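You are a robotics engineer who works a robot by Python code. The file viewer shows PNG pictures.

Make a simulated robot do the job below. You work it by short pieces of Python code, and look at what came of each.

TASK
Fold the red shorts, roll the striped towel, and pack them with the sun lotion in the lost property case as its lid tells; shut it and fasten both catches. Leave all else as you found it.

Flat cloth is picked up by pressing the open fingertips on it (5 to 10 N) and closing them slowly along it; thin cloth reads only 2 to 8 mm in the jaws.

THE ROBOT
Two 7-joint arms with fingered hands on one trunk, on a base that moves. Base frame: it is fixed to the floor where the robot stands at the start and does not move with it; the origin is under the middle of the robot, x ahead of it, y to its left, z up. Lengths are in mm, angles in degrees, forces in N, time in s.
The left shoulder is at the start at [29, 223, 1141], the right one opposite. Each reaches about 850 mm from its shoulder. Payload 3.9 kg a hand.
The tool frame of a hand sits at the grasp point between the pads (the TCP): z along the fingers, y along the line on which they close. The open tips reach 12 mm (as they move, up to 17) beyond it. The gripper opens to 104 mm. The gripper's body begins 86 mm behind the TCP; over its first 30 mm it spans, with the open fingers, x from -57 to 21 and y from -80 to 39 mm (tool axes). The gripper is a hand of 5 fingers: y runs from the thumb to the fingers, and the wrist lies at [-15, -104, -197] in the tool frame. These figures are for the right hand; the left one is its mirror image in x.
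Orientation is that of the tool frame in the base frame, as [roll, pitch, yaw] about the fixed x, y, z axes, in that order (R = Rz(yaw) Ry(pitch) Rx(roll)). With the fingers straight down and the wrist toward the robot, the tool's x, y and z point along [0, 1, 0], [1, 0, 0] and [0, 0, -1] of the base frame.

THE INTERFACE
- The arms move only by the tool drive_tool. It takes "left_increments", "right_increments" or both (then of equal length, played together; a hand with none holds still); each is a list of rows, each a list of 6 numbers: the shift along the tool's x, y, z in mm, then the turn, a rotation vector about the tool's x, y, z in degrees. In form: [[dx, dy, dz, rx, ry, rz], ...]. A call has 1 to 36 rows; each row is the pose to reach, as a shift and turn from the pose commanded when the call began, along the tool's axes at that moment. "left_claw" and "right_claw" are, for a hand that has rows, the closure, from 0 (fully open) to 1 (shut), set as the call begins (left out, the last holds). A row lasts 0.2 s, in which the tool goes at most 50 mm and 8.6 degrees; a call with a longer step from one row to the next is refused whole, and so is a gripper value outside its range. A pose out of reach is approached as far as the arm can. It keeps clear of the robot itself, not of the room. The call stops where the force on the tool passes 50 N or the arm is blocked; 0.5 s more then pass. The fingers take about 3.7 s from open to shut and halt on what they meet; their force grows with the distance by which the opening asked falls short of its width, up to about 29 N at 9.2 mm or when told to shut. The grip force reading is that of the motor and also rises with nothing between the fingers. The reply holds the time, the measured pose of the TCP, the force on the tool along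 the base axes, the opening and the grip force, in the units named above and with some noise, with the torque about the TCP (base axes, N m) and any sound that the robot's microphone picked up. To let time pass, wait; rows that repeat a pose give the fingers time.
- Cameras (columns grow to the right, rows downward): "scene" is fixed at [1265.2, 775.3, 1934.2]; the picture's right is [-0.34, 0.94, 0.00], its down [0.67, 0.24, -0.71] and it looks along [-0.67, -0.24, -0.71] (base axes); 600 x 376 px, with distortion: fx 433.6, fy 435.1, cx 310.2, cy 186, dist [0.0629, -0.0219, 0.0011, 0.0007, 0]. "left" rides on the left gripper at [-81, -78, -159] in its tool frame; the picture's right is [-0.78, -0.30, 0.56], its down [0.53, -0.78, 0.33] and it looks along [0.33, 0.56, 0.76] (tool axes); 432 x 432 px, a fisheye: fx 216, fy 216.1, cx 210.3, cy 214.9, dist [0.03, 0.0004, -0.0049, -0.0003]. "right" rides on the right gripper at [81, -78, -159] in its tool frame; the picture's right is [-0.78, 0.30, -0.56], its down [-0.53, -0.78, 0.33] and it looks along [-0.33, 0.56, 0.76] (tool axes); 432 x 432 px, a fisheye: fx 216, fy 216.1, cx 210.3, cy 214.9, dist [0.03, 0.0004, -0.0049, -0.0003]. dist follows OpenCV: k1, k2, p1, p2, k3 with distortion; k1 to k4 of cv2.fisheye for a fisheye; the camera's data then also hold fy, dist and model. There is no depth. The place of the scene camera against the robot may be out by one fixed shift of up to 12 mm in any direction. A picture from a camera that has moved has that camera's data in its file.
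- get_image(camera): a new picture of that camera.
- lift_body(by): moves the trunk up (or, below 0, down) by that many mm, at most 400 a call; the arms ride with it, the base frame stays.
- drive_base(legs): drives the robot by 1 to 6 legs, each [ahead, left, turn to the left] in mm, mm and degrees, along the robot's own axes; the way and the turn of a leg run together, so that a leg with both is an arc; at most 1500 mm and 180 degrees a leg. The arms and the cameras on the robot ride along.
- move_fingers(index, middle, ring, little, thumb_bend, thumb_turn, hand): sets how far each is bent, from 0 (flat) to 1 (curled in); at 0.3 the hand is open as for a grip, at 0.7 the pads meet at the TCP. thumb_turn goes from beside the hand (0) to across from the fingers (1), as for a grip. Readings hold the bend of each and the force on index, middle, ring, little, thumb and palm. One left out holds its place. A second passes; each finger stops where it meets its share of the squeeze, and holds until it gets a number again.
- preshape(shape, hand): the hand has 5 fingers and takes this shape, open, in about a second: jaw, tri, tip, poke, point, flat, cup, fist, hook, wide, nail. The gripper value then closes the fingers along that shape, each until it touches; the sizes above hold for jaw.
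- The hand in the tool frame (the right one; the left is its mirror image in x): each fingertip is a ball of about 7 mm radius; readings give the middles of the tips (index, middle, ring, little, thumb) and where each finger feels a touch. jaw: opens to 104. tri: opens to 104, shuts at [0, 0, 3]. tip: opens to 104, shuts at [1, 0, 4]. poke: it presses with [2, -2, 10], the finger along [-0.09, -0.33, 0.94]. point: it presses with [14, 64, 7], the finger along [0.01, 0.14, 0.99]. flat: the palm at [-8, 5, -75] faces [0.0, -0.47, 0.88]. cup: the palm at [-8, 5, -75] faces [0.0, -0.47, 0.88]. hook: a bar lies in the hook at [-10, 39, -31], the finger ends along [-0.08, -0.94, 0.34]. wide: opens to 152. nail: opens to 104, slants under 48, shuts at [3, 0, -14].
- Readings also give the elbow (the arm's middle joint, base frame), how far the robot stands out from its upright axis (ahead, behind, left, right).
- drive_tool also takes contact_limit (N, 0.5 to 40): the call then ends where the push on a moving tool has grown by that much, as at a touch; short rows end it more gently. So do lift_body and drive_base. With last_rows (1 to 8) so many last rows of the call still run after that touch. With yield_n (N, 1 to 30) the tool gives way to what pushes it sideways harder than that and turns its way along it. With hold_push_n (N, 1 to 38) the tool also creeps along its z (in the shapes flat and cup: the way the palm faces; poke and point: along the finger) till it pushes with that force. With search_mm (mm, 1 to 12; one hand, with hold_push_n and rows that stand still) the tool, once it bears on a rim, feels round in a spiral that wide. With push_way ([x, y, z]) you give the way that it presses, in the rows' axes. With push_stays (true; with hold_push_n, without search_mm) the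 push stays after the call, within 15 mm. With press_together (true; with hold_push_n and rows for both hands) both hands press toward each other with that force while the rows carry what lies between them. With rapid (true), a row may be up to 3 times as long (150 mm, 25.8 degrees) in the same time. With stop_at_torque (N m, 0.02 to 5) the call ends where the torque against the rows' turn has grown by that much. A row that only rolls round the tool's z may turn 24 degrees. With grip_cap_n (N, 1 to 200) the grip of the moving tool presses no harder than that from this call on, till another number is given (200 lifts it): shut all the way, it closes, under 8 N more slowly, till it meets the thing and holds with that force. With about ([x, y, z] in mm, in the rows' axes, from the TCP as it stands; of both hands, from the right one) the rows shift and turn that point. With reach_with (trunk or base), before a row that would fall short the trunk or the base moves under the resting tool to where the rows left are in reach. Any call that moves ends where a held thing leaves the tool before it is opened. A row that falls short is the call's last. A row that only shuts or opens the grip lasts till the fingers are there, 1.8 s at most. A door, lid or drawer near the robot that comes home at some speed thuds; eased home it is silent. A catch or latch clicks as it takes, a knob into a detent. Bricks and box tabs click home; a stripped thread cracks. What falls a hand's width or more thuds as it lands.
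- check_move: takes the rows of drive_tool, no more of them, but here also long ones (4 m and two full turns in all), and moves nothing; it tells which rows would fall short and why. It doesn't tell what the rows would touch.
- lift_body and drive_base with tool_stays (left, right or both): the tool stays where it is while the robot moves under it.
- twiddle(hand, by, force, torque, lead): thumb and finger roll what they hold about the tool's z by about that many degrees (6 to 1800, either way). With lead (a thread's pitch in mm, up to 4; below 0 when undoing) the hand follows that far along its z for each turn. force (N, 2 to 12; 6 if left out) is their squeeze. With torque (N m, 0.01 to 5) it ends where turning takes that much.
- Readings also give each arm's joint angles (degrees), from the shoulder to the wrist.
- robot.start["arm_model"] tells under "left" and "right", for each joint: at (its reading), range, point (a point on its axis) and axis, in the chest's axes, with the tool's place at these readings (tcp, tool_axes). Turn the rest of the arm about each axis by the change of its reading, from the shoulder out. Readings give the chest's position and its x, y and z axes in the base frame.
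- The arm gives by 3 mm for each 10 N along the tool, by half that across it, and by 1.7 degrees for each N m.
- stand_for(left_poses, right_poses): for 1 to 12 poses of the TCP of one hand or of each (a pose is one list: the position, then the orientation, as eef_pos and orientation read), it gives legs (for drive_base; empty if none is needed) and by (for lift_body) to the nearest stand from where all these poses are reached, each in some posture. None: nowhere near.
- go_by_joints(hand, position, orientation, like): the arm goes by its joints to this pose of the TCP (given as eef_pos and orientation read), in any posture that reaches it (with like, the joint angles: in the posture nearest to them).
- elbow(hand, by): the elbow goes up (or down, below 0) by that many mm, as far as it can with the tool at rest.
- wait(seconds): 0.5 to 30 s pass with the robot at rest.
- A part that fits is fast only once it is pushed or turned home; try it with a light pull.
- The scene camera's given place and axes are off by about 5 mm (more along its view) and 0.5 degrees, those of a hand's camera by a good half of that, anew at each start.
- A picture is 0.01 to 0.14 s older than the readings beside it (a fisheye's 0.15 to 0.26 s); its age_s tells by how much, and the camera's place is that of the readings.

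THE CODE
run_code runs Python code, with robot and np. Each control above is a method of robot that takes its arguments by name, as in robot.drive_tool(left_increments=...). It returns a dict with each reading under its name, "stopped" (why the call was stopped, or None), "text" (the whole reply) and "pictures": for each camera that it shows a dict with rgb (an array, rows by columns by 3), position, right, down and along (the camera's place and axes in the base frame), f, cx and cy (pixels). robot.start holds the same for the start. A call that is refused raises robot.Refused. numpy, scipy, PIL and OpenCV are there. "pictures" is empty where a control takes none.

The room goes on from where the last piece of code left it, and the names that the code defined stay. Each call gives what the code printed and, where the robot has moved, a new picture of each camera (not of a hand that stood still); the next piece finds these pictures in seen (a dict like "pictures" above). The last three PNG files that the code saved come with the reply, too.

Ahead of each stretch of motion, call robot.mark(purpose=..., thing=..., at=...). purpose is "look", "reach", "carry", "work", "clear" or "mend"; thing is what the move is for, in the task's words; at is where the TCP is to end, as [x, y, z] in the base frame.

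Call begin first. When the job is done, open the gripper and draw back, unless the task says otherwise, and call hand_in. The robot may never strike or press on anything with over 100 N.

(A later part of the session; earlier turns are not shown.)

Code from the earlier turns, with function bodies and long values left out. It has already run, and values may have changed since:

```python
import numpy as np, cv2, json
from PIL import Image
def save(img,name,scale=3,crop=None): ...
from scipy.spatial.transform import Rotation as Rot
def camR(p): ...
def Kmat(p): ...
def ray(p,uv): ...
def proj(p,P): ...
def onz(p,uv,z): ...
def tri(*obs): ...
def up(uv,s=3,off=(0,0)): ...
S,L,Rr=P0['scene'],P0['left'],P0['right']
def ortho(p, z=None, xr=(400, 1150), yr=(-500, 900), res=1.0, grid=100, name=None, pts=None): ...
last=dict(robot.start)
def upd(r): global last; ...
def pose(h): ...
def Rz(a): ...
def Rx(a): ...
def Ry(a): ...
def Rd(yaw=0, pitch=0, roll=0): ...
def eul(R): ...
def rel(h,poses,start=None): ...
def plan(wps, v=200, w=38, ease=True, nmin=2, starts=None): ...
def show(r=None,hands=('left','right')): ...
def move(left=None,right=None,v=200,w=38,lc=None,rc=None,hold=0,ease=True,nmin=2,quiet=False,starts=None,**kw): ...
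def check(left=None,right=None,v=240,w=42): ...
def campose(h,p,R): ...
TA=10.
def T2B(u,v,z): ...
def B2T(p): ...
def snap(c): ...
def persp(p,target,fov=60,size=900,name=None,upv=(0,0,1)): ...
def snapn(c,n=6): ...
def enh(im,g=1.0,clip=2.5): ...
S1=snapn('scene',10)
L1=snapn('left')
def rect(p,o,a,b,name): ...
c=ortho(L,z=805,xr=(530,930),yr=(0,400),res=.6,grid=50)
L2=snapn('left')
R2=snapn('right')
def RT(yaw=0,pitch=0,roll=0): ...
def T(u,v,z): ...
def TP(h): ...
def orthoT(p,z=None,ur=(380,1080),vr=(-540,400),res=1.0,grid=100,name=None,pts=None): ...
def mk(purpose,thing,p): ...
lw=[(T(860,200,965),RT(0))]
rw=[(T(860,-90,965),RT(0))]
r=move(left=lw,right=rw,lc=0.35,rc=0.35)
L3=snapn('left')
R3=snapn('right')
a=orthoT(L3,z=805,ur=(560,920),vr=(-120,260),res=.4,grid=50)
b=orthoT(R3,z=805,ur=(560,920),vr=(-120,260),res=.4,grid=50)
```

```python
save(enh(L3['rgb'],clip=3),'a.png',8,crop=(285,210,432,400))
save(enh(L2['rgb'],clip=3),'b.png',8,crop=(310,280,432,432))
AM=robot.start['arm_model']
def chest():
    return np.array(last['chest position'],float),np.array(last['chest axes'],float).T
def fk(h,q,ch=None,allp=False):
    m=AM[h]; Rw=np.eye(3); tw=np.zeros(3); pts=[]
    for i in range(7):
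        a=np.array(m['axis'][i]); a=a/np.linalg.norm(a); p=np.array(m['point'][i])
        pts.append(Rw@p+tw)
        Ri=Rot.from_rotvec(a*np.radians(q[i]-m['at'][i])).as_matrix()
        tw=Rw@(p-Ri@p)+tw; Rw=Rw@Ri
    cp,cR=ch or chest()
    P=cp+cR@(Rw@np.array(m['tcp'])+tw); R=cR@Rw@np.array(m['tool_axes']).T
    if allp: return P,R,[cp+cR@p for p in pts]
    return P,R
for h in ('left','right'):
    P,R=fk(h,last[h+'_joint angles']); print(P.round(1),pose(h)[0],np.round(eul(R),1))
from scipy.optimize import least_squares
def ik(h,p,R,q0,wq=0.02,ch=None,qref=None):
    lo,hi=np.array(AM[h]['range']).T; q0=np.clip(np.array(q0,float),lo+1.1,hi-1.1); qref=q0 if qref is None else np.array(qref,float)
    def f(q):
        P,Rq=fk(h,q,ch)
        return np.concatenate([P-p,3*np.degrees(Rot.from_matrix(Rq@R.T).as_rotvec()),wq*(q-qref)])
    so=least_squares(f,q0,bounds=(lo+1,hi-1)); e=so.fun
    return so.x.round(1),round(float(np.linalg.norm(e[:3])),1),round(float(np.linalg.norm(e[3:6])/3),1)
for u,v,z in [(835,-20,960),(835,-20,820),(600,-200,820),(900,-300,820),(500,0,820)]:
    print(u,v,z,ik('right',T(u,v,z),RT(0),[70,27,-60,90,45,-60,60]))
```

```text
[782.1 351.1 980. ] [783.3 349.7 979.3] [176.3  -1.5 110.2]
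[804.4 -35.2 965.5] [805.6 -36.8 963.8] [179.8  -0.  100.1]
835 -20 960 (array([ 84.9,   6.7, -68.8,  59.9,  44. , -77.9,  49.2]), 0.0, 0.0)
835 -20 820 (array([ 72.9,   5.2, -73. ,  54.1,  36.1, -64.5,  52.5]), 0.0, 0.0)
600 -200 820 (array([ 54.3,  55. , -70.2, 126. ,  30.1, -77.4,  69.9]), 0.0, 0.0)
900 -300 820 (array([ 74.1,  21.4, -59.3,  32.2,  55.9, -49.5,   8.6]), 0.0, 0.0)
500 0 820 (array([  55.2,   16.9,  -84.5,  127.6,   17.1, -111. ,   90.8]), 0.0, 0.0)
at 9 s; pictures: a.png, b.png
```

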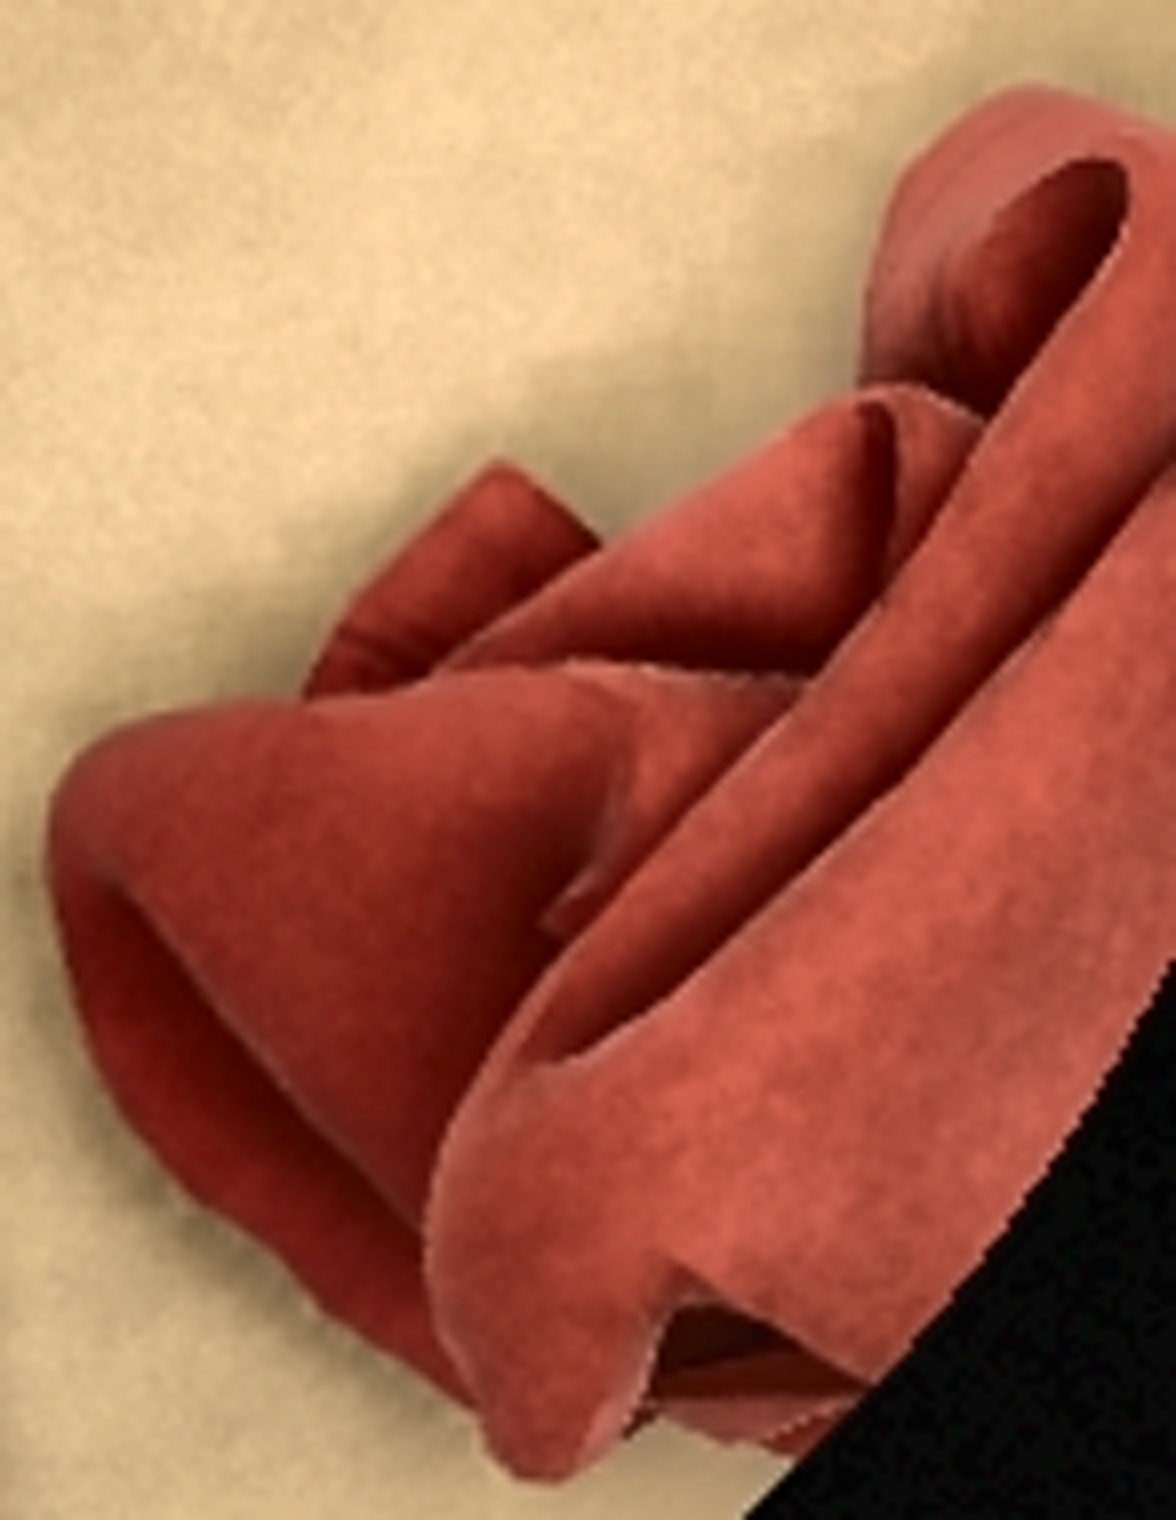

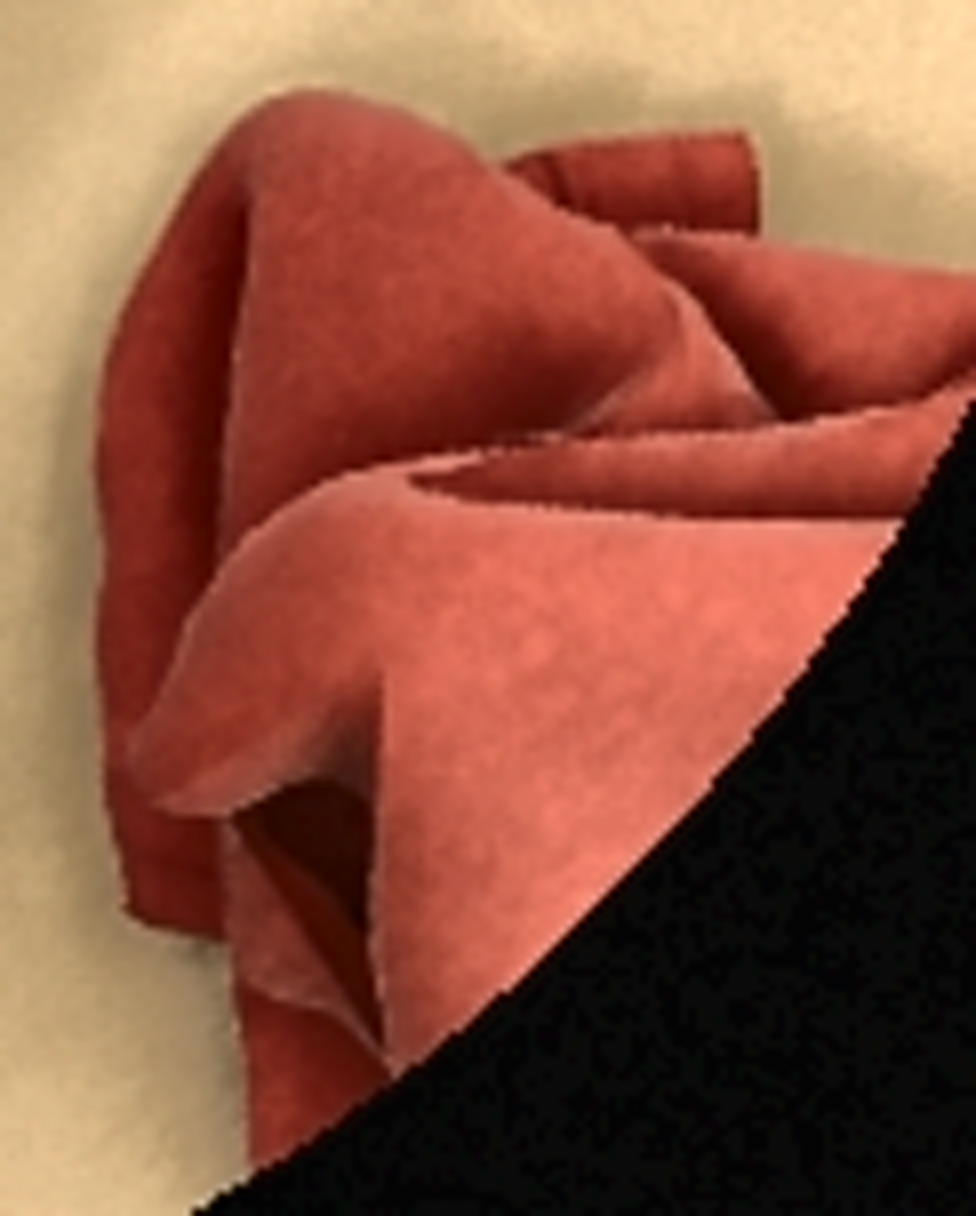

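```python
def tT(*obs):
    P,e=tri(*obs); return B2T(P).round(1),e
s10=lambda uv:(S1,up(uv,10,(130,235)))
l3=lambda uv:(L3,up(uv,8,(285,210)))
l2=lambda uv:(L2,up(uv,8,(310,280)))
l1=lambda uv:(L1,up(uv,6,(290,170)))
print('A corner',tT(l3((500,460)),l2((748,130)),s10((645,750))), tT(l3((500,460)),l2((748,130))))
print('A line end',tT(l3((338,627)),l2((546,153)),s10((775,705))))
print('overhang tip',tT(l3((875,400)),s10((440,575))))
print('left lobe inner',tT(l3((105,878)),l2((248,175)),s10((980,620))))
print('crease',tT(l3((685,1265)),l2((383,665)),l1((245,330))))
print('groove',tT(l3((530,1065)),l2((408,482)),s10((735,340))))
print('B hole',tT(l3((1115,165)),s10((268,540))))
print('hem corner left',tT(l2((125,912)),l1((197,725))))
for z in (805,815,825): print(z,B2T(onz(*s10((205,770)),z)).round(),B2T(onz(*s10((330,770)),z)).round(),B2T(onz(*s10((460,640)),z)).round())
```

```text
A corner (array([813.4, 107.1, 802.9]), [3.6, 2.5, 4.0]) (array([807.2, 104.9, 832.7]), [0.9, 0.9])
A line end (array([794.9, 142.3, 805.9]), [2.0, 1.5, 1.6])
overhang tip (array([790.1,  47.2, 842.7]), [2.3, 2.3])
left lobe inner (array([764.1, 193.7, 813.5]), [3.0, 2.9, 2.4])
crease (array([699.1, 110.9, 916.1]), [3.2, 3.1, 2.7])
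groove (array([724.5, 123.4, 885. ]), [3.1, 2.9, 3.1])
B hole (array([801.1,   6.8, 870. ]), [3.6, 3.6])
hem corner left (array([636.8, 135.1, 799. ]), [1.0, 1.0])
805 [838.  -8. 805.] [833.  26. 805.] [788.  47. 805.]
815 [843.  -3. 815.] [838.  31. 815.] [794.  51. 815.]
825 [848.   2. 825.] [843.  36. 825.] [799.  55. 825.]
at 9 s; pictures: none, as the robot has not moved
```

```python
pr,Rr_=T(640,-230,1080),RT(45,40)
for q0 in ([50,30,-60,100,30,-30,50],[70,40,-70,100,60,-40,60],[30,30,-30,110,0,0,30],[100,40,-110,100,70,-50,60]):
    q,e1,e2=ik('right',pr,Rr_,q0); print(q,e1,e2,B2T(fk('right',q,allp=True)[2][3]).round())
    qa=np.array(last['right_joint angles'])
    print('   ',[B2T(fk('right',qa+(q-qa)*t)[0]).round().tolist() for t in np.linspace(0,1,7)])
print(ik('left',T(798,112,812),RT(-63),last['left_joint angles']))
check(left=[(T(815,125,880),RT(-63)),(T(798,112,812),RT(-63))])
```

```text
[ 27.6  58.9  -1.3 120.9  90.7 -49.3 -12.8] 0.0 0.0 [ 284. -508.  995.]
    [[786.0, -174.0, 965.0], [768.0, -316.0, 1033.0], [719.0, -413.0, 1065.0], [670.0, -452.0, 1059.0], [646.0, -428.0, 1040.0], [645.0, -348.0, 1040.0], [640.0, -230.0, 1080.0]]
[ 58.7  82.3 -47.8 120.9 110.8 -23.  -21.2] 0.0 0.0 [ 253. -550. 1119.]
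    [[786.0, -174.0, 965.0], [770.0, -310.0, 1039.0], [720.0, -411.0, 1079.0], [671.0, -453.0, 1077.0], [648.0, -429.0, 1058.0], [647.0, -347.0, 1054.0], [640.0, -230.0, 1080.0]]
[ 27.6  57.5  -0.3 120.9  90.  -50.8 -12.8] 0.0 0.0 [ 286. -504.  989.]
    [[786.0, -174.0, 965.0], [768.0, -317.0, 1034.0], [718.0, -416.0, 1065.0], [669.0, -455.0, 1059.0], [645.0, -430.0, 1039.0], [644.0, -349.0, 1040.0], [640.0, -230.0, 1080.0]]
[ 95.6  84.1 -87.5 120.9 118.8 -18.5 -27.1] 0.0 0.0 [ 250. -551. 1145.]
    [[786.0, -174.0, 965.0], [766.0, -342.0, 1060.0], [697.0, -466.0, 1104.0], [638.0, -508.0, 1087.0], [626.0, -462.0, 1052.0], [642.0, -354.0, 1050.0], [640.0, -230.0, 1080.0]]
(array([ 73.8,  24.5, -74. ,  54.1,  95.5, -56.1, -43.5]), 0.0, 0.0)
every row is in reach
left fingertips at the last pose, as now bent (base frame): [[786.0, 212.0, 809.0], [800.0, 222.0, 809.0], [813.0, 232.0, 813.0], [826.0, 239.0, 826.0], [741.0, 282.0, 810.0]]
at 9 s; pictures: scene
```

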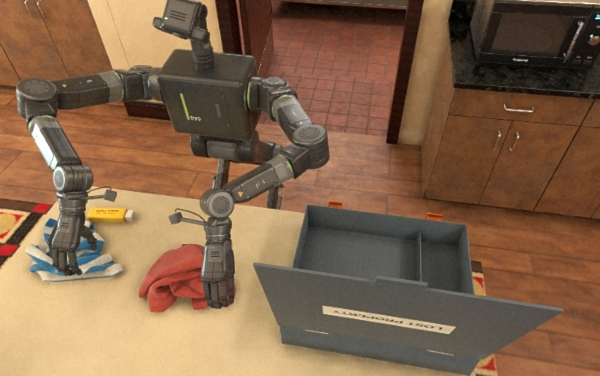

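```python
_move=move
def move(left=None,right=None,force=False,**kw):
    if not force:
        wps={h:w for h,w in (('left',left),('right',right)) if w is not None}
        pl=plan(wps,240,42,False,2,kw.get('starts')); N=len(next(iter(pl.values())))
        idx=np.unique(np.linspace(0,N-1,min(N,36)).round().astype(int))
        c=robot.check_move(**{h+'_increments':rel(h,[pl[h][i] for i in idx]) for h in pl})
        if 'every row is in reach' not in c['text']:
            raise RuntimeError(c['text'])
    return _move(left=left,right=right,**kw)
def show(r=None,hands=('left','right')):
    r=r or last
    print('t',r.get('time_s'),'stopped:',r.get('stopped'), '| sound:',r.get('sound') if 'sound' in r else '')
    for h in hands:
        p,R=pose(h)
        print(' ',h,'T',B2T(p).round(1),'F',last[h+'_contact_force'],'w',last[h+'_gripper_width'],'g',last[h+'_grasp_force'],'ff',last[h+'_finger forces'],'j',last[h+'_joint angles'],'elb',B2T(last[h+'_elbow']).round())
    extra=[l for l in r.get('text','').split('\n') if not l.startswith(('left_','right_','time_s','trunk travel','robot x','stands out','chest '))]
    if extra: print('  >>',extra)
mk('reach','red shorts',pr)
r=upd(robot.go_by_joints(hand='right',position=[float(a) for a in pr],orientation=eul(Rr_),like=[55,70,-45,120,105,-28,-18])); show(r)
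pg=T(812,118,875)
mk('reach','red shorts',pg)
r=move(left=[(pg,RT(-63))],lc=0.62)
print(last['left_fingertips'])
L4=snapn('left'); R4=snapn('right'); S4=snapn('scene')
save(L4['rgb'],'a.png',3)
```

```text
t 13.8 stopped: None | sound: 
  left T [832.2 207.3 979.9] F [0.0, -0.1, -0.1] w 69.0 g 0.2 ff [0.2, 0.0, 0.1, 0.0, 0.0, 0.0] j [102.2, 34.6, -98.5, 77.4, 62.1, -65.9, 60.3] elb [ 477.  386. 1179.]
  right T [ 639.9 -229.9 1079.6] F [0.0, -0.1, 0.6] w 69.0 g 0.0 ff [0.0, 0.1, 0.1, 0.0, 0.0, 0.1] j [50.2, 80.2, -37.5, 121.1, 106.1, -25.8, -17.2] elb [ 255. -550. 1106.]
t 17.4 stopped: None | sound: 
  left T [812.5 118.6 875.1] F [-0.2, -0.4, 0.2] w 39.6 g 0.0 ff [0.0, 0.1, 0.0, 0.0, 0.0, 0.0] j [83.6, 25.4, -81.9, 52.5, 105.3, -58.3, -43.9] elb [ 499.  340. 1091.]
  >> ["left joints allow a turn about the tool's z of: [20.0, -150.0]"]
[[-6.0, 27.3, 3.8], [11.3, 27.4, 3.9], [26.3, 27.6, -0.5], [41.9, 30.3, -12.2], [-0.6, -28.8, 3.7]]
at 17 s; pictures: scene, right, left, a.png
```

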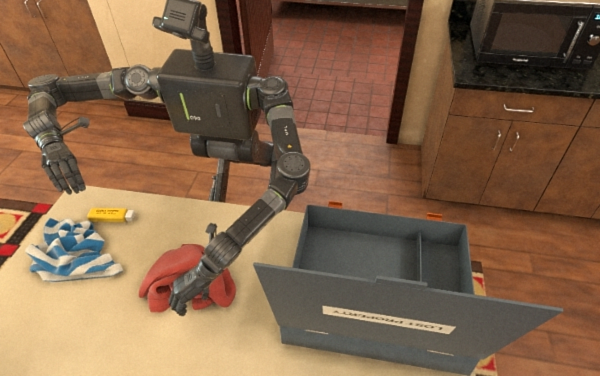

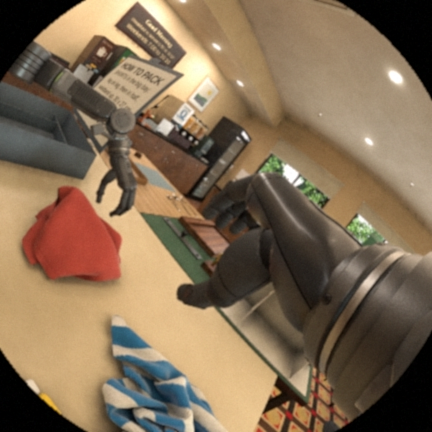

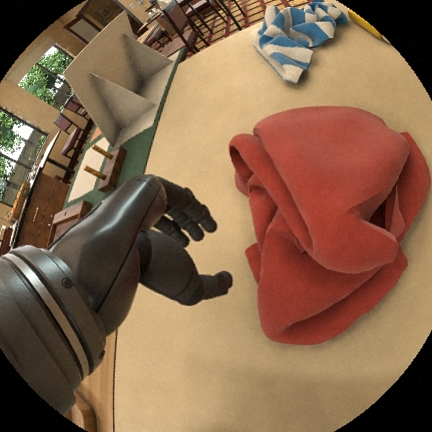

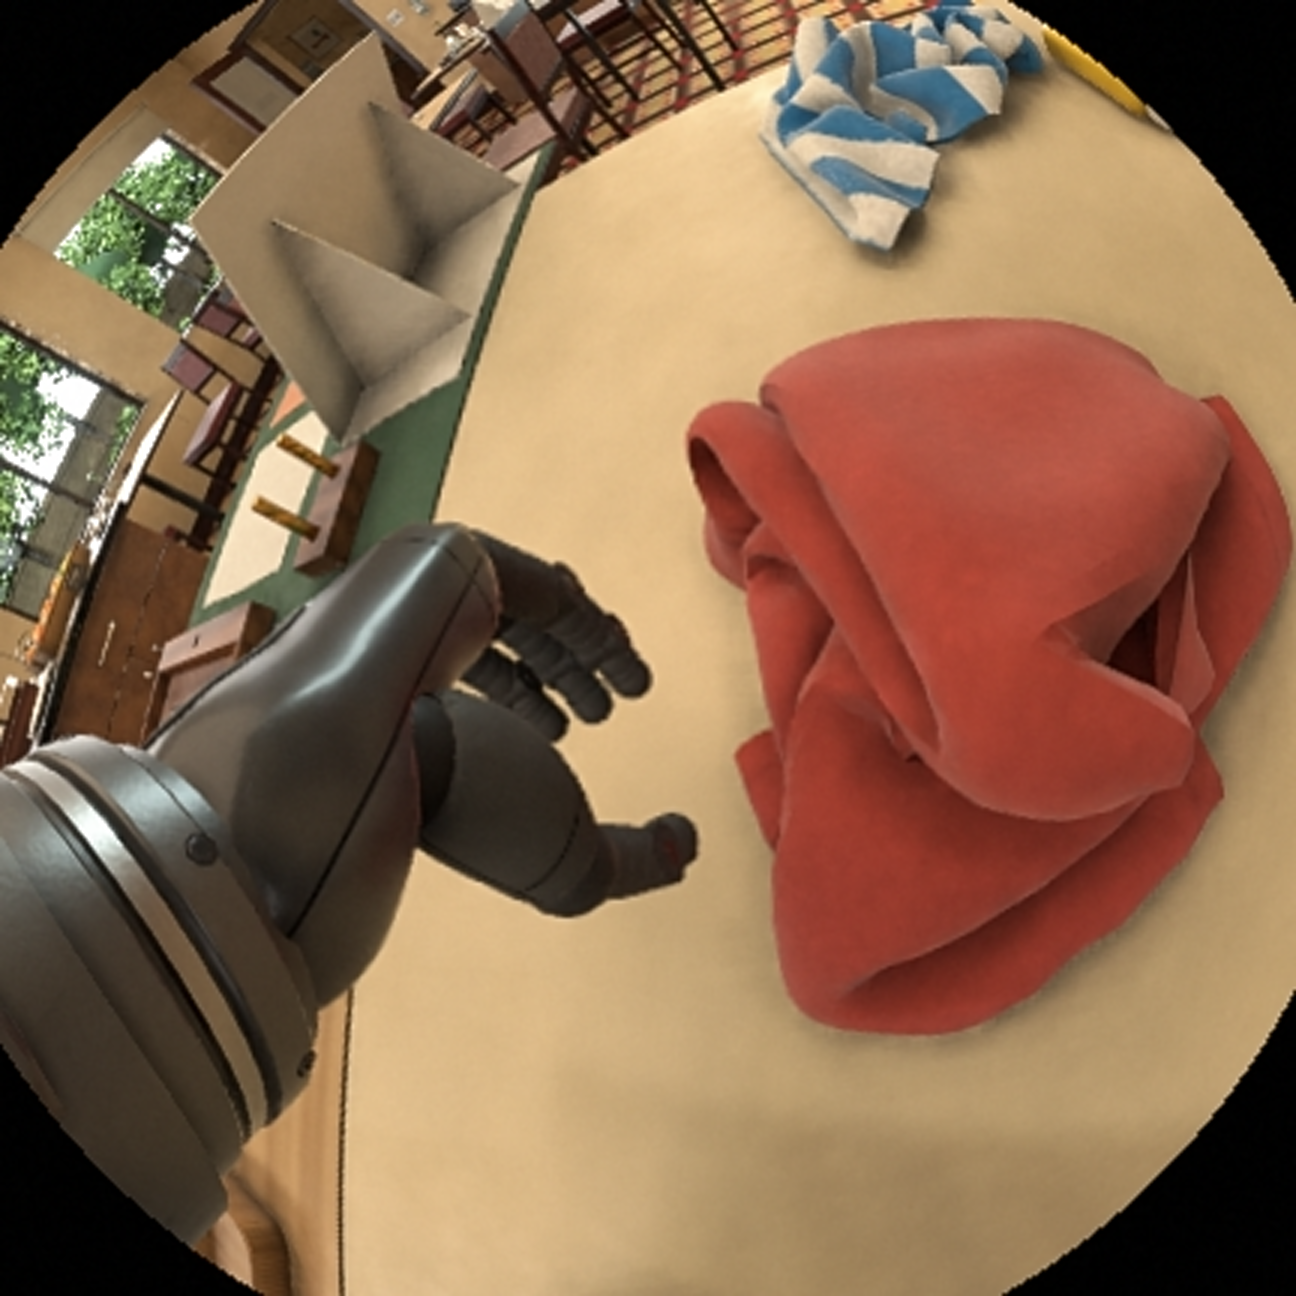

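```python
def tips(h):
    p,R=pose(h); return np.array([p+R@np.array(t) for t in last[h+'_fingertips']])
def draw(p,pts,name,scale=4,crop=None,r=5,clip=None):
    a=p['rgb'] if clip is None else enh(p['rgb'],clip=clip); off=(0,0)
    if crop is not None: a=a[crop[1]:crop[3],crop[0]:crop[2]]; off=crop[:2]
    a=cv2.resize(a,None,fx=scale,fy=scale,interpolation=cv2.INTER_CUBIC)
    for q in np.atleast_2d(pts):
        u,v=proj(p,q); cv2.circle(a,(int(round((u-off[0]+.5)*scale-.5)),int(round((v-off[1]+.5)*scale-.5))),r,(0,255,0),1)
    if name: Image.fromarray(a).save(name)
    return a
l4=lambda uv:(L4,up(uv))
print(tT(l4((735,756)),l3((500,460)),l2((748,130))))
print(tT(l4((735,756)),l3((500,460)),l2((748,130)),s10((645,750))))
print('hem corner',tT(l4((1224,797)),l2((125,912)),l1((197,725))))
print('hem corner2',tT(l4((1224,396)),l1((667,1007))))
draw(L4,tips('left'),'a.png',8,(170,180,300,330),clip=2)
draw(S4,np.vstack([tips('left'),tips('right')]),'b.png',6,(30,150,250,330));
```

```text
(array([810.1, 104.6, 816.7]), [2.0, 0.8, 2.4])
(array([813.2, 105.8, 804.7]), [4.5, 2.4, 2.3, 5.7])
hem corner (array([636.7, 132. , 806.1]), [2.8, 2.4, 2.5])
hem corner2 (array([596.3, -15.6, 810.1]), [1.4, 1.4])
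at 17 s; pictures: a.png, b.png
```

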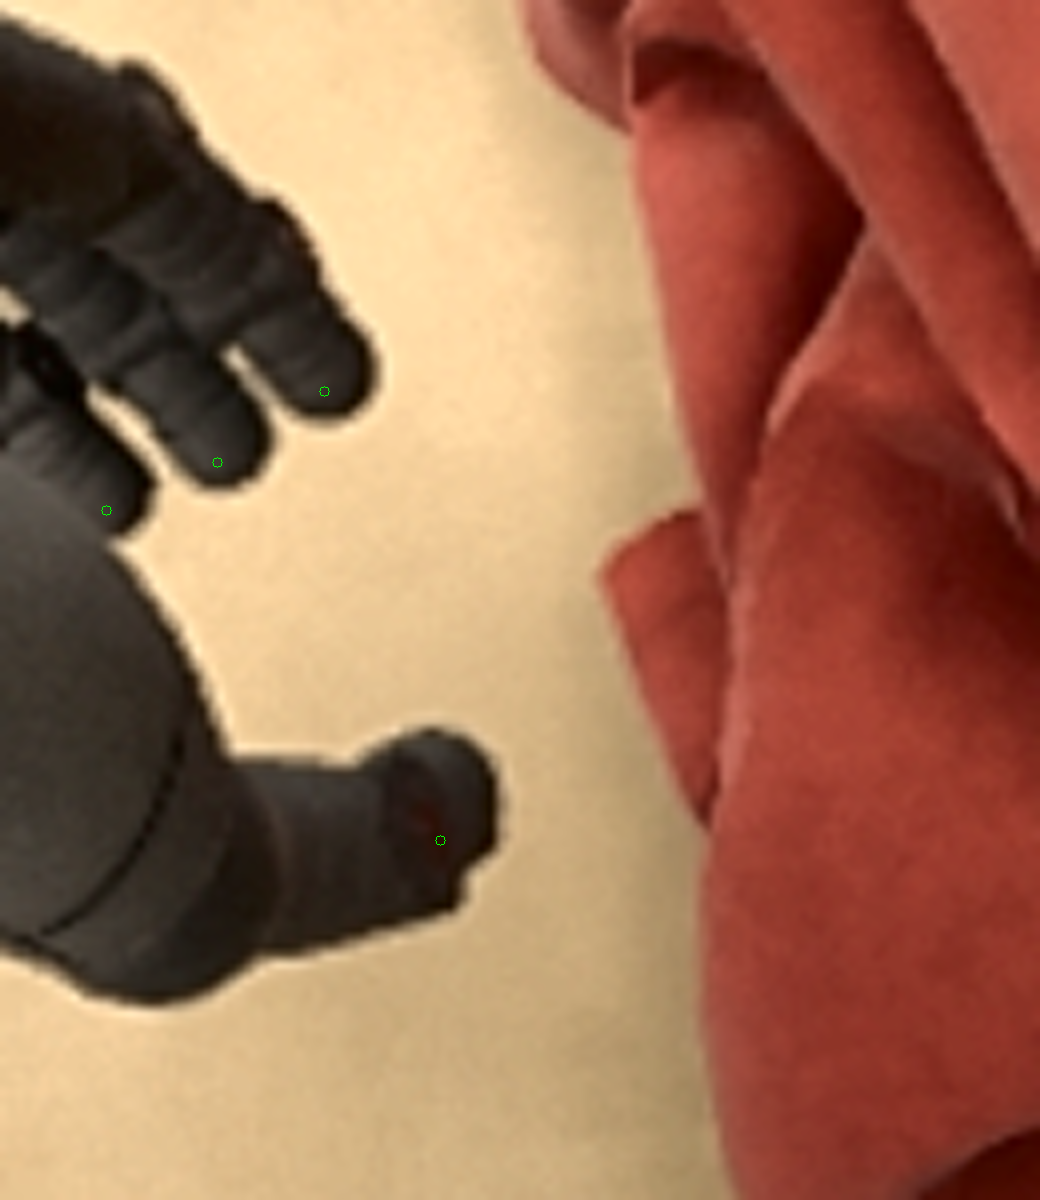

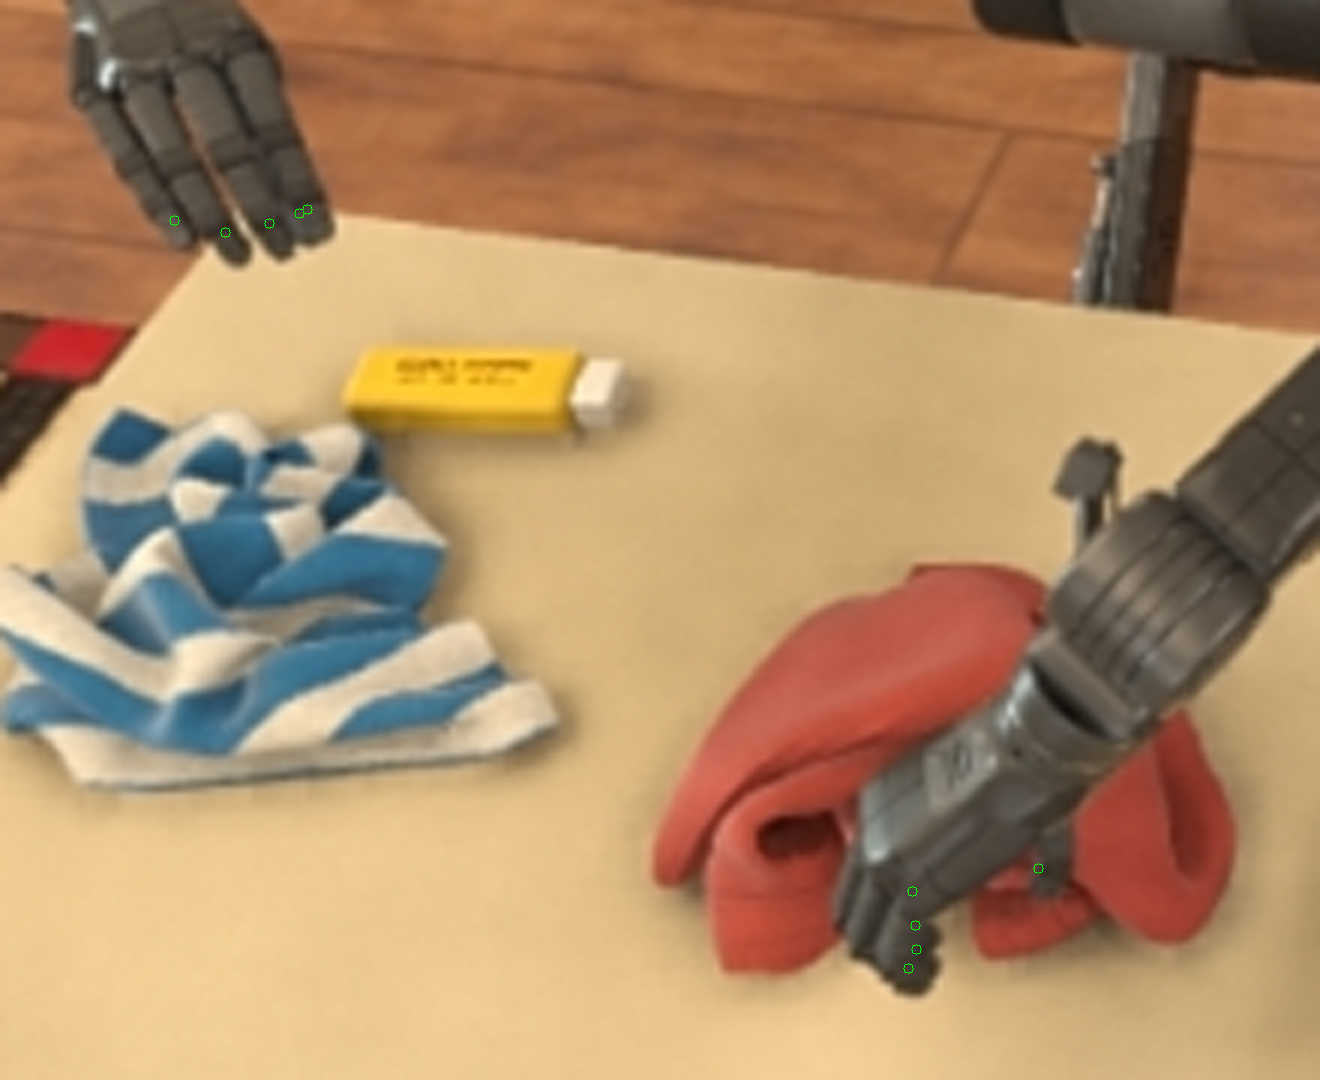

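```python
views={'L0':('left',L),'L1':('left',L1),'L2':('left',L2),'L3':('left',L3),'L4':('left',L4),'R0':('right',Rr),'R2':('right',R2),'R3':('right',R3),'R4':('right',R4),'S':('scene',S1)}
sift=cv2.SIFT_create(contrastThreshold=0.02)
# static hand mask from picture variance
def handmask(h):
    m=np.zeros((432,432),np.uint8)
    poly=np.array([(0,240),(45,235),(135,165),(175,168),(225,210),(255,310),(240,335),(140,300),(110,345),(75,432),(0,432)])
    if h=='right': poly=np.array([(420-x if x>0 else 432,y) for x,y in poly])
    cv2.fillPoly(m,[poly.astype(np.int32)],255); return m
feats={}
tg=[T(720,60,820),T(680,-330,820),T(1250,100,800),T(1250,-250,850),T(1300,550,800),T(700,600,950),T(930,620,1120),T(500,-300,800)]
for n,(h,p) in views.items():
    kp_all=[];de_all=[]
    for t in tg:
        uv=proj(p,t)
        if not(0<uv[0]<p['rgb'].shape[1] and 0<uv[1]<p['rgb'].shape[0]): continue
        d=np.linalg.norm(t-p['position']); fov=min(90,2*np.degrees(np.arctan(260/d)))
        V=persp(p,t,fov,500,upv=(1,0,1.))
        g=cv2.cvtColor(V['rgb'],cv2.COLOR_RGB2GRAY)
        kp,de=sift.detectAndCompute(g,None)
        if de is None: continue
        for k,dd in zip(kp,de):
            dr=V['along']+(k.pt[0]-V['cx'])/V['f']*V['right']+(k.pt[1]-V['cy'])/V['f']*V['down']
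            q=proj(p,p['position']+1000*dr)
            if not(3<q[0]<p['rgb'].shape[1]-3 and 3<q[1]<p['rgb'].shape[0]-3): continue
            if h!='scene' and (handmask(h)[int(q[1]),int(q[0])] or np.hypot(q[0]-210,q[1]-215)>235): continue
            if k.size/V['f']*p['f']>12: continue
            kp_all.append(q);de_all.append(dd)
    feats[n]=(np.array(kp_all),np.array(de_all,np.float32))
bf=cv2.BFMatcher(); MM=[]; names=list(views)
for i,a in enumerate(names):
    for b in names[i+1:]:
        c=0
        for m1,m2 in bf.knnMatch(feats[a][1],feats[b][1],k=2):
            if m1.distance>0.75*m2.distance: continue
            ua,ub=feats[a][0][m1.queryIdx],feats[b][0][m1.trainIdx]
            P,e=tri((views[a][1],ua),(views[b][1],ub))
            da=np.linalg.norm(P-views[a][1]['position'])
            if max(np.linalg.norm(proj(views[a][1],P)-ua),np.linalg.norm(proj(views[b][1],P)-ub))<6 and P[2]>-50 and 150<da<4000:
                MM.append((a,ua,b,ub)); c+=1
        if c: print(a,b,c,end='; ')
print(len(MM))
```

```text
L0 L1 11; L0 L2 4; L0 L3 12; L0 L4 22; L0 R0 10; L0 R2 29; L0 R3 24; L0 R4 27; L1 L2 223; L1 L3 65; L1 L4 4; L1 R2 2; L1 R3 12; L1 R4 43; L1 S 1; L2 L3 117; L2 L4 3; L2 R4 21; L2 S 1; L3 L4 11; L3 R2 1; L3 R3 14; L3 R4 5; L4 R0 5; L4 R2 3; L4 R3 16; L4 R4 2; L4 S 7; R0 R2 29; R0 R3 3; R0 R4 9; R0 S 3; R2 R3 12; R2 R4 42; R3 R4 7; R3 S 7; R4 S 5; 812
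at 17 s; pictures: none, as the robot has not moved
```

```python
def corr(p,x):
    q=dict(p); R=camR(p); q['position']=np.asarray(p['position'],float)+R@x[:3]
    R2_=R@Rot.from_rotvec(np.radians(x[3:6])).as_matrix()
    q['right'],q['down'],q['along']=R2_.T; return q
def camdir(p,uv): return camR(p).T@ray(p,uv)[1]
man=[('S',up((213,551)),'R0',up((553,783))),('R0',up((686,232)),'L0',up((797,75))),('S',up((763,792)),'L1',up((476,44))),('S',up((1688,930)),'L1',up((327,290))),
 ('L4',up((1224,797)),'L2',l2((125,912))[1]),('L4',up((1224,797)),'L1',l1((197,725))[1]),('L4',up((735,756)),'L3',l3((500,460))[1]),('L4',up((735,756)),'L2',l2((748,130))[1]),('L3',l3((500,460))[1],'S',s10((640,750))[1]),
 ('S',s10((522,92))[1],'L1',l1((667,1007))[1]),('S',s10((522,92))[1],'L4',up((1224,396))),('S',s10((522,92))[1],'L0',up((708,714),8,(130,135))),('L1',l1((667,1007))[1],'L0',up((708,714),8,(130,135))),('S',up((846,1028)),'L1',up((798,573))),('L0',up((368,1150)),'L1',up((572,992)))]
ALL=[(a,camdir(views[a][1],ua),b,camdir(views[b][1],ub),1.) for a,ua,b,ub in MM]+[(a,camdir(views[a][1],ua),b,camdir(views[b][1],ub),2.) for a,ua,b,ub in man]
tl_,tr_=tips('left'),tips('right')
known=[('L4',tl_[0],up((324,366),8,(170,180)),3),('L4',tl_[1],up((220,437),8,(170,180)),3),('L4',tl_[2],up((106,484),8,(170,180)),2),
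       ('S',tr_[2],up((233,250),6,(30,150)),1),('S',tr_[1],up((278,241),6,(30,150)),1),('S',tr_[3],up((180,234),6,(30,150)),1),('S',tl_[3],up((914,980),6,(30,150)),1)]
draw(R4,tr_,'a.png',8,(160,170,290,320),clip=3)
idx={'left':0,'right':6,'scene':12}
def resid(x):
    C={n:corr(p,x[idx[h]:idx[h]+6]) for n,(h,p) in views.items()}; RR={n:camR(c) for n,c in C.items()}
    o1=np.array([C[m[0]]['position'] for m in ALL]);o2=np.array([C[m[2]]['position'] for m in ALL])
    d1=np.array([RR[m[0]]@m[1] for m in ALL]);d2=np.array([RR[m[2]]@m[3] for m in ALL]); wv=np.array([m[4] for m in ALL])
    b=o2-o1; b/=np.linalg.norm(b,axis=1)[:,None]
    n1=np.cross(b,d1);n2=np.cross(b,d2)
    e=np.einsum('ij,ij->i',n1,d2)/np.sqrt((n1**2).sum(1)+(n2**2).sum(1))*216*wv/0.5
    k=np.concatenate([(proj(C[n],P)-uv)*w_ for n,P,uv,w_ in known])
    return np.concatenate([e,k,x/np.array([2.5]*3+[.3]*3+[2.5]*3+[.3]*3+[7]*3+[.5]*3)])
so=least_squares(resid,np.zeros(18),loss='soft_l1'); X=so.x
print(X.reshape(3,6).round(2), np.median(abs(resid(np.zeros(18))[:len(ALL)]))/2,np.median(abs(so.fun[:len(ALL)]))/2)
print(so.fun[len(MM):-18].round(1))
```

```text
[[-1.8   0.2  -0.33 -0.26  0.49  0.23]
 [ 6.7   3.22 -1.34 -0.64 -0.15  0.05]
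 [ 4.07 -1.1   1.82 -0.03 -0.25  0.54]] 0.628300975019446 0.42404849513730947
[-0.9  0.3 -1.4  0.6 -0.  -4.1 -3.9  0.2  0.3  0.3  0.7  0.2  0.1 -2.1
 -1.4  0.3  5.7 -1.1  5.9  0.2  4.4 -0.7 -0.5 -1.  -0.5 -0.4  0.2  0.4
 -0.6]
at 17 s; pictures: a.png
```

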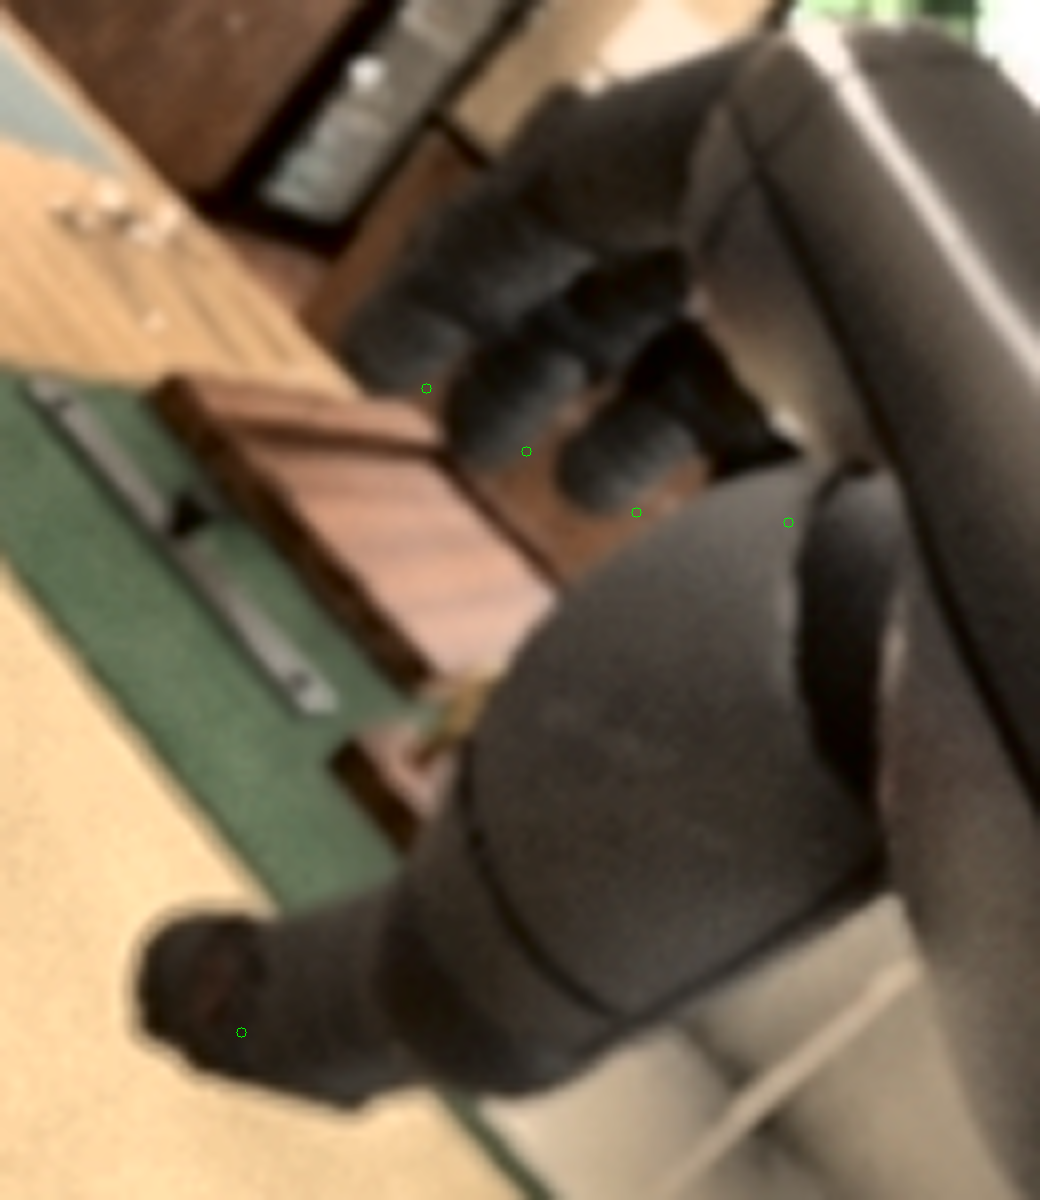

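```python
known=[(a,b,c,1.5 if a=='L4' else d) for a,b,c,d in known]+[('R4',tr_[0],up((390,348),8,(160,170)),1.5),('R4',tr_[1],up((494,418),8,(160,170)),1.5),('R4',tr_[2],up((604,468),8,(160,170)),1.5)]
so=least_squares(resid,X,loss='soft_l1'); X=so.x
print(X.reshape(3,6).round(2)); print(so.fun[len(MM):-18].round(1))
def snap(c):
    p=robot.get_image(camera=c)['pictures'][c]; return corr(p,X[idx[c]:idx[c]+6])
RAW=dict(views)
C={n:corr(p,X[idx[h]:idx[h]+6]) for n,(h,p) in views.items()}
L,L1,L2,L3,L4,Rr,R2,R3,R4,S1=[C[n] for n in ['L0','L1','L2','L3','L4','R0','R2','R3','R4','S']]
for a,ua,b,ub in man: print(a,b,tT((C[a],ua),(C[b],ub)))
print('A',tT(l4((735,756)),l3((500,460)),l2((748,130)),s10((640,750))))
print('A line end',tT(l3((338,627)),l2((546,153)),s10((775,705))))
```

```text
[[-1.72  0.01 -0.02 -0.3   0.48  0.21]
 [ 5.1   2.87 -1.02 -0.62 -0.11  0.04]
 [ 3.01 -1.9   2.38 -0.07 -0.21  0.52]]
[-1.1  0.2 -1.8  0.7 -0.3 -4.6 -3.4  0.8  0.3  0.4  0.9  0.2  0.1 -2.3
 -1.5  0.1  3.  -0.6  3.  -0.   3.4 -0.9 -0.6 -1.1 -0.6 -0.6  0.1  0.4
 -0.6 -0.2 -0.4 -0.9 -1.6 -0.8  0.6]
S R0 (array([ 388.2, -520.6,  800.2]), [1.2, 1.2])
R0 L0 (array([1065.8, -528.3,  791.7]), [0.1, 0.1])
S L1 (array([ 969.7,  376.7, 1317. ]), [1.0, 1.0])
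S L1 (array([ 970.3,  867.9, 1309.7]), [0.5, 0.5])
L4 L2 (array([636.4, 131.3, 807. ]), [0.1, 0.1])
L4 L1 (array([633.9, 131.7, 801.5]), [1.2, 1.2])
L4 L3 (array([808.2, 104.3, 815.1]), [0.8, 0.8])
L4 L2 (array([811.4, 104. , 809.7]), [0.2, 0.2])
L3 S (array([809.5, 103.6, 803.2]), [0.3, 0.3])
S L1 (array([593.1, -16.7, 803.5]), [0.3, 0.3])
S L4 (array([597.6, -13.3, 811.2]), [0.8, 0.8])
S L0 (array([595.3, -15. , 806.8]), [0.2, 0.2])
L1 L0 (array([592.1, -16.6, 811.7]), [0.0, 0.0])
S L1 (array([860. , 373. , 795.9]), [1.8, 1.8])
L0 L1 (array([447.1, 375. , 797.8]), [0.7, 0.7])
A (array([811.1, 104.1, 807.4]), [1.2, 2.2, 1.1, 1.4])
A line end (array([792.5, 139.7, 808.9]), [1.4, 0.9, 0.7])
at 17 s; pictures: none, as the robot has not moved
```

```python
Rg=RT(-63)
mk('reach','red shorts',T(795,114,812))
r=move(left=[(T(809,121,835),Rg),(T(796,114,824),Rg)],lc=0.66,v=120)
def press(hands,n=7,rows=6,**kw):
    a={h+'_increments':[[0]*6]*rows for h in hands}
    r=upd(robot.drive_tool(**a,hold_push_n=n,**kw)); show(r,hands); return r
r=press(['left'],7,7)
print(last['left_fingertips'])
a=snapn('left',3); save(a['rgb'],'a.png',6,(150,150,330,340))
```

```text
t 18.8 stopped: None | sound: 
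  left T [795.8 114.2 823.8] F [0.0, 0.2, 0.4] w 36.0 g 0.0 ff [0.0, 0.0, 0.0, 0.0, 0.0, 0.1] j [79.4, 26.7, -84.7, 56.1, 104.9, -52.3, -43.6] elb [ 491.  346. 1068.]
  >> ["left joints allow a turn about the tool's z of: [30.0, -150.0]"]
t 20.4 stopped: None | sound: 
  left T [795.8 114.2 812.9] F [-1.1, 0.7, 7.2] w 36.9 g 0.0 ff [0.1, 0.0, 0.1, 0.0, 0.1, 0.0] j [78.2, 25.9, -84.3, 54.5, 104.7, -51.9, -44.8] elb [ 491.  342. 1062.]
  >> ["left joints allow a turn about the tool's z of: [20.0, -150.0]"]
[[-5.9, 23.9, 4.4], [11.1, 25.1, 4.0], [27.2, 25.2, 0.0], [42.6, 26.9, -11.9], [0.2, -25.9, 2.8]]
at 20 s; pictures: scene, left, a.png
```

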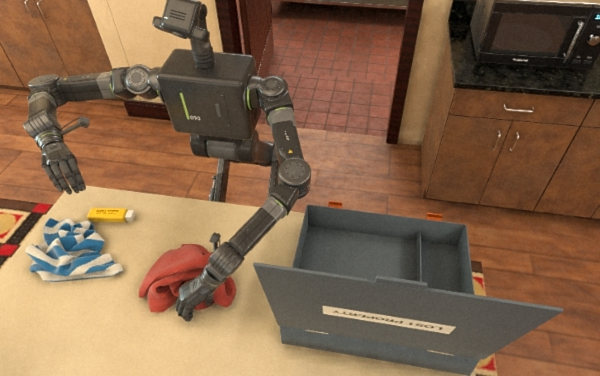

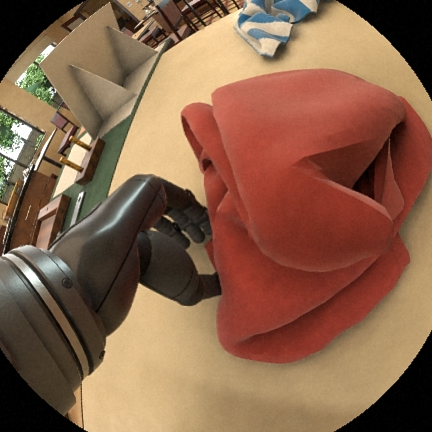

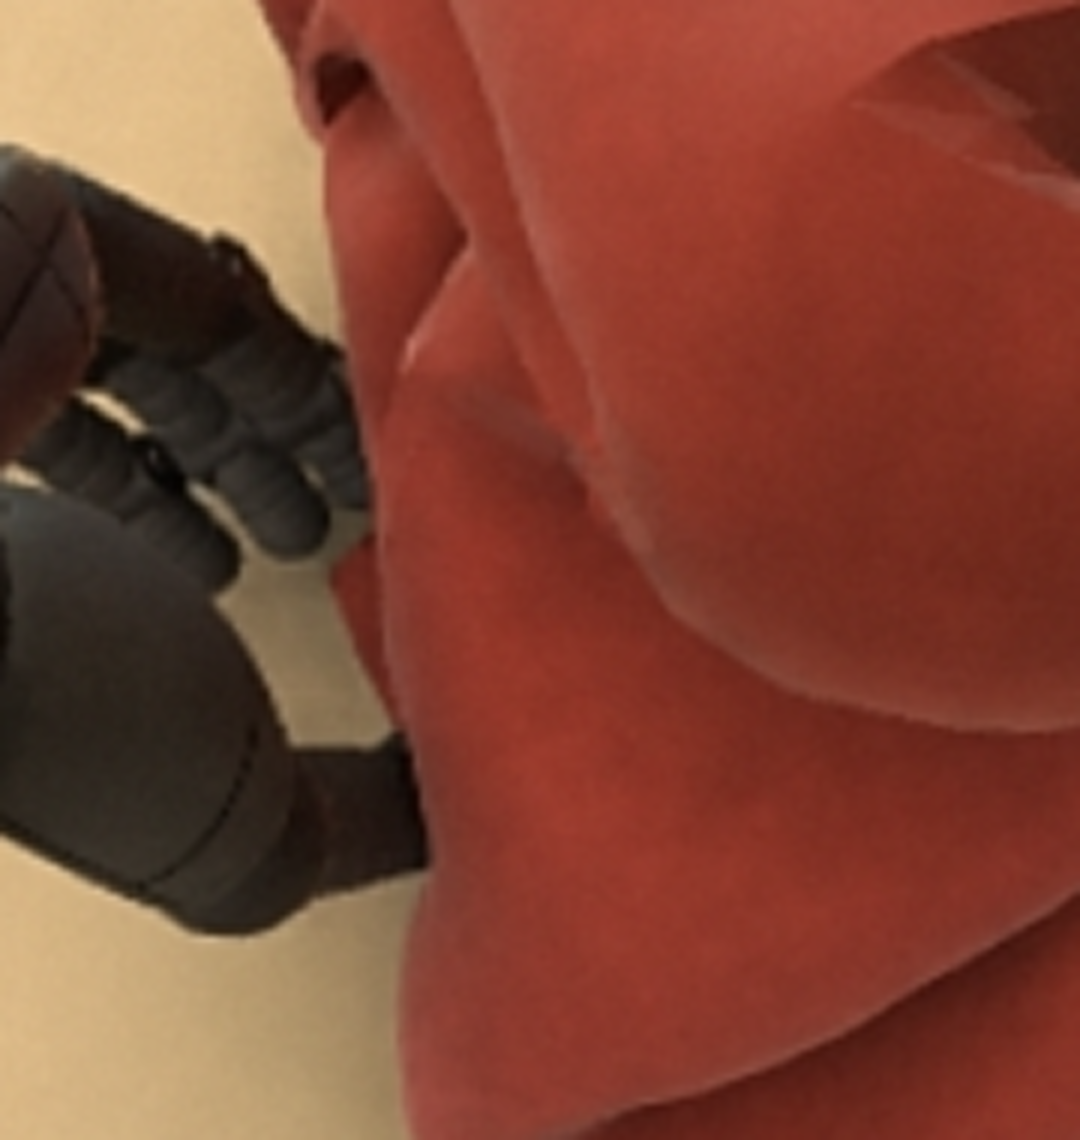

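```python
mk('work','red shorts',pose('left')[0])
r=press(['left'],7,9,left_claw=1.0)
print(last['left_fingertips'],last['left_bend'])
mk('work','red shorts',T(825,128,870))
r=move(left=[(T(825,128,870),Rg)],v=100)
a=snapn('left',3); save(a['rgb'],'a.png',6,(150,150,330,340))
```

```text
t 24.0 stopped: None | sound: 
  left T [796.1 114.4 813. ] F [-1.3, 1.2, 7.5] w 0.0 g 28.7 ff [0.0, 0.0, 0.0, 0.0, 0.0, 0.1] j [78.1, 26.1, -84.1, 54.6, 104.7, -51.7, -45.0] elb [ 491.  343. 1061.]
  >> ["left joints allow a turn about the tool's z of: [20.0, -150.0]"]
[[-7.0, 4.0, 4.8], [10.3, -5.9, 1.6], [26.6, 0.2, 1.1], [42.3, 2.2, -11.7], [1.3, -7.6, 1.7]] [0.68, 0.74, 0.72, 0.72, 0.69, 1.0]
t 25.7 stopped: None | sound: 
  left T [825.1 127.7 866. ] F [-0.2, -0.8, -0.5] w 0.0 g 29.0 ff [0.0, 0.0, 0.0, 0.0, 0.0, 0.0] j [82.9, 22.6, -80.6, 45.1, 106.5, -60.0, -49.1] elb [ 503.  325. 1086.]
  >> ["left joints allow a turn about the tool's z of: [10.0, -140.0]"]
at 27 s; pictures: scene, left, a.png
```

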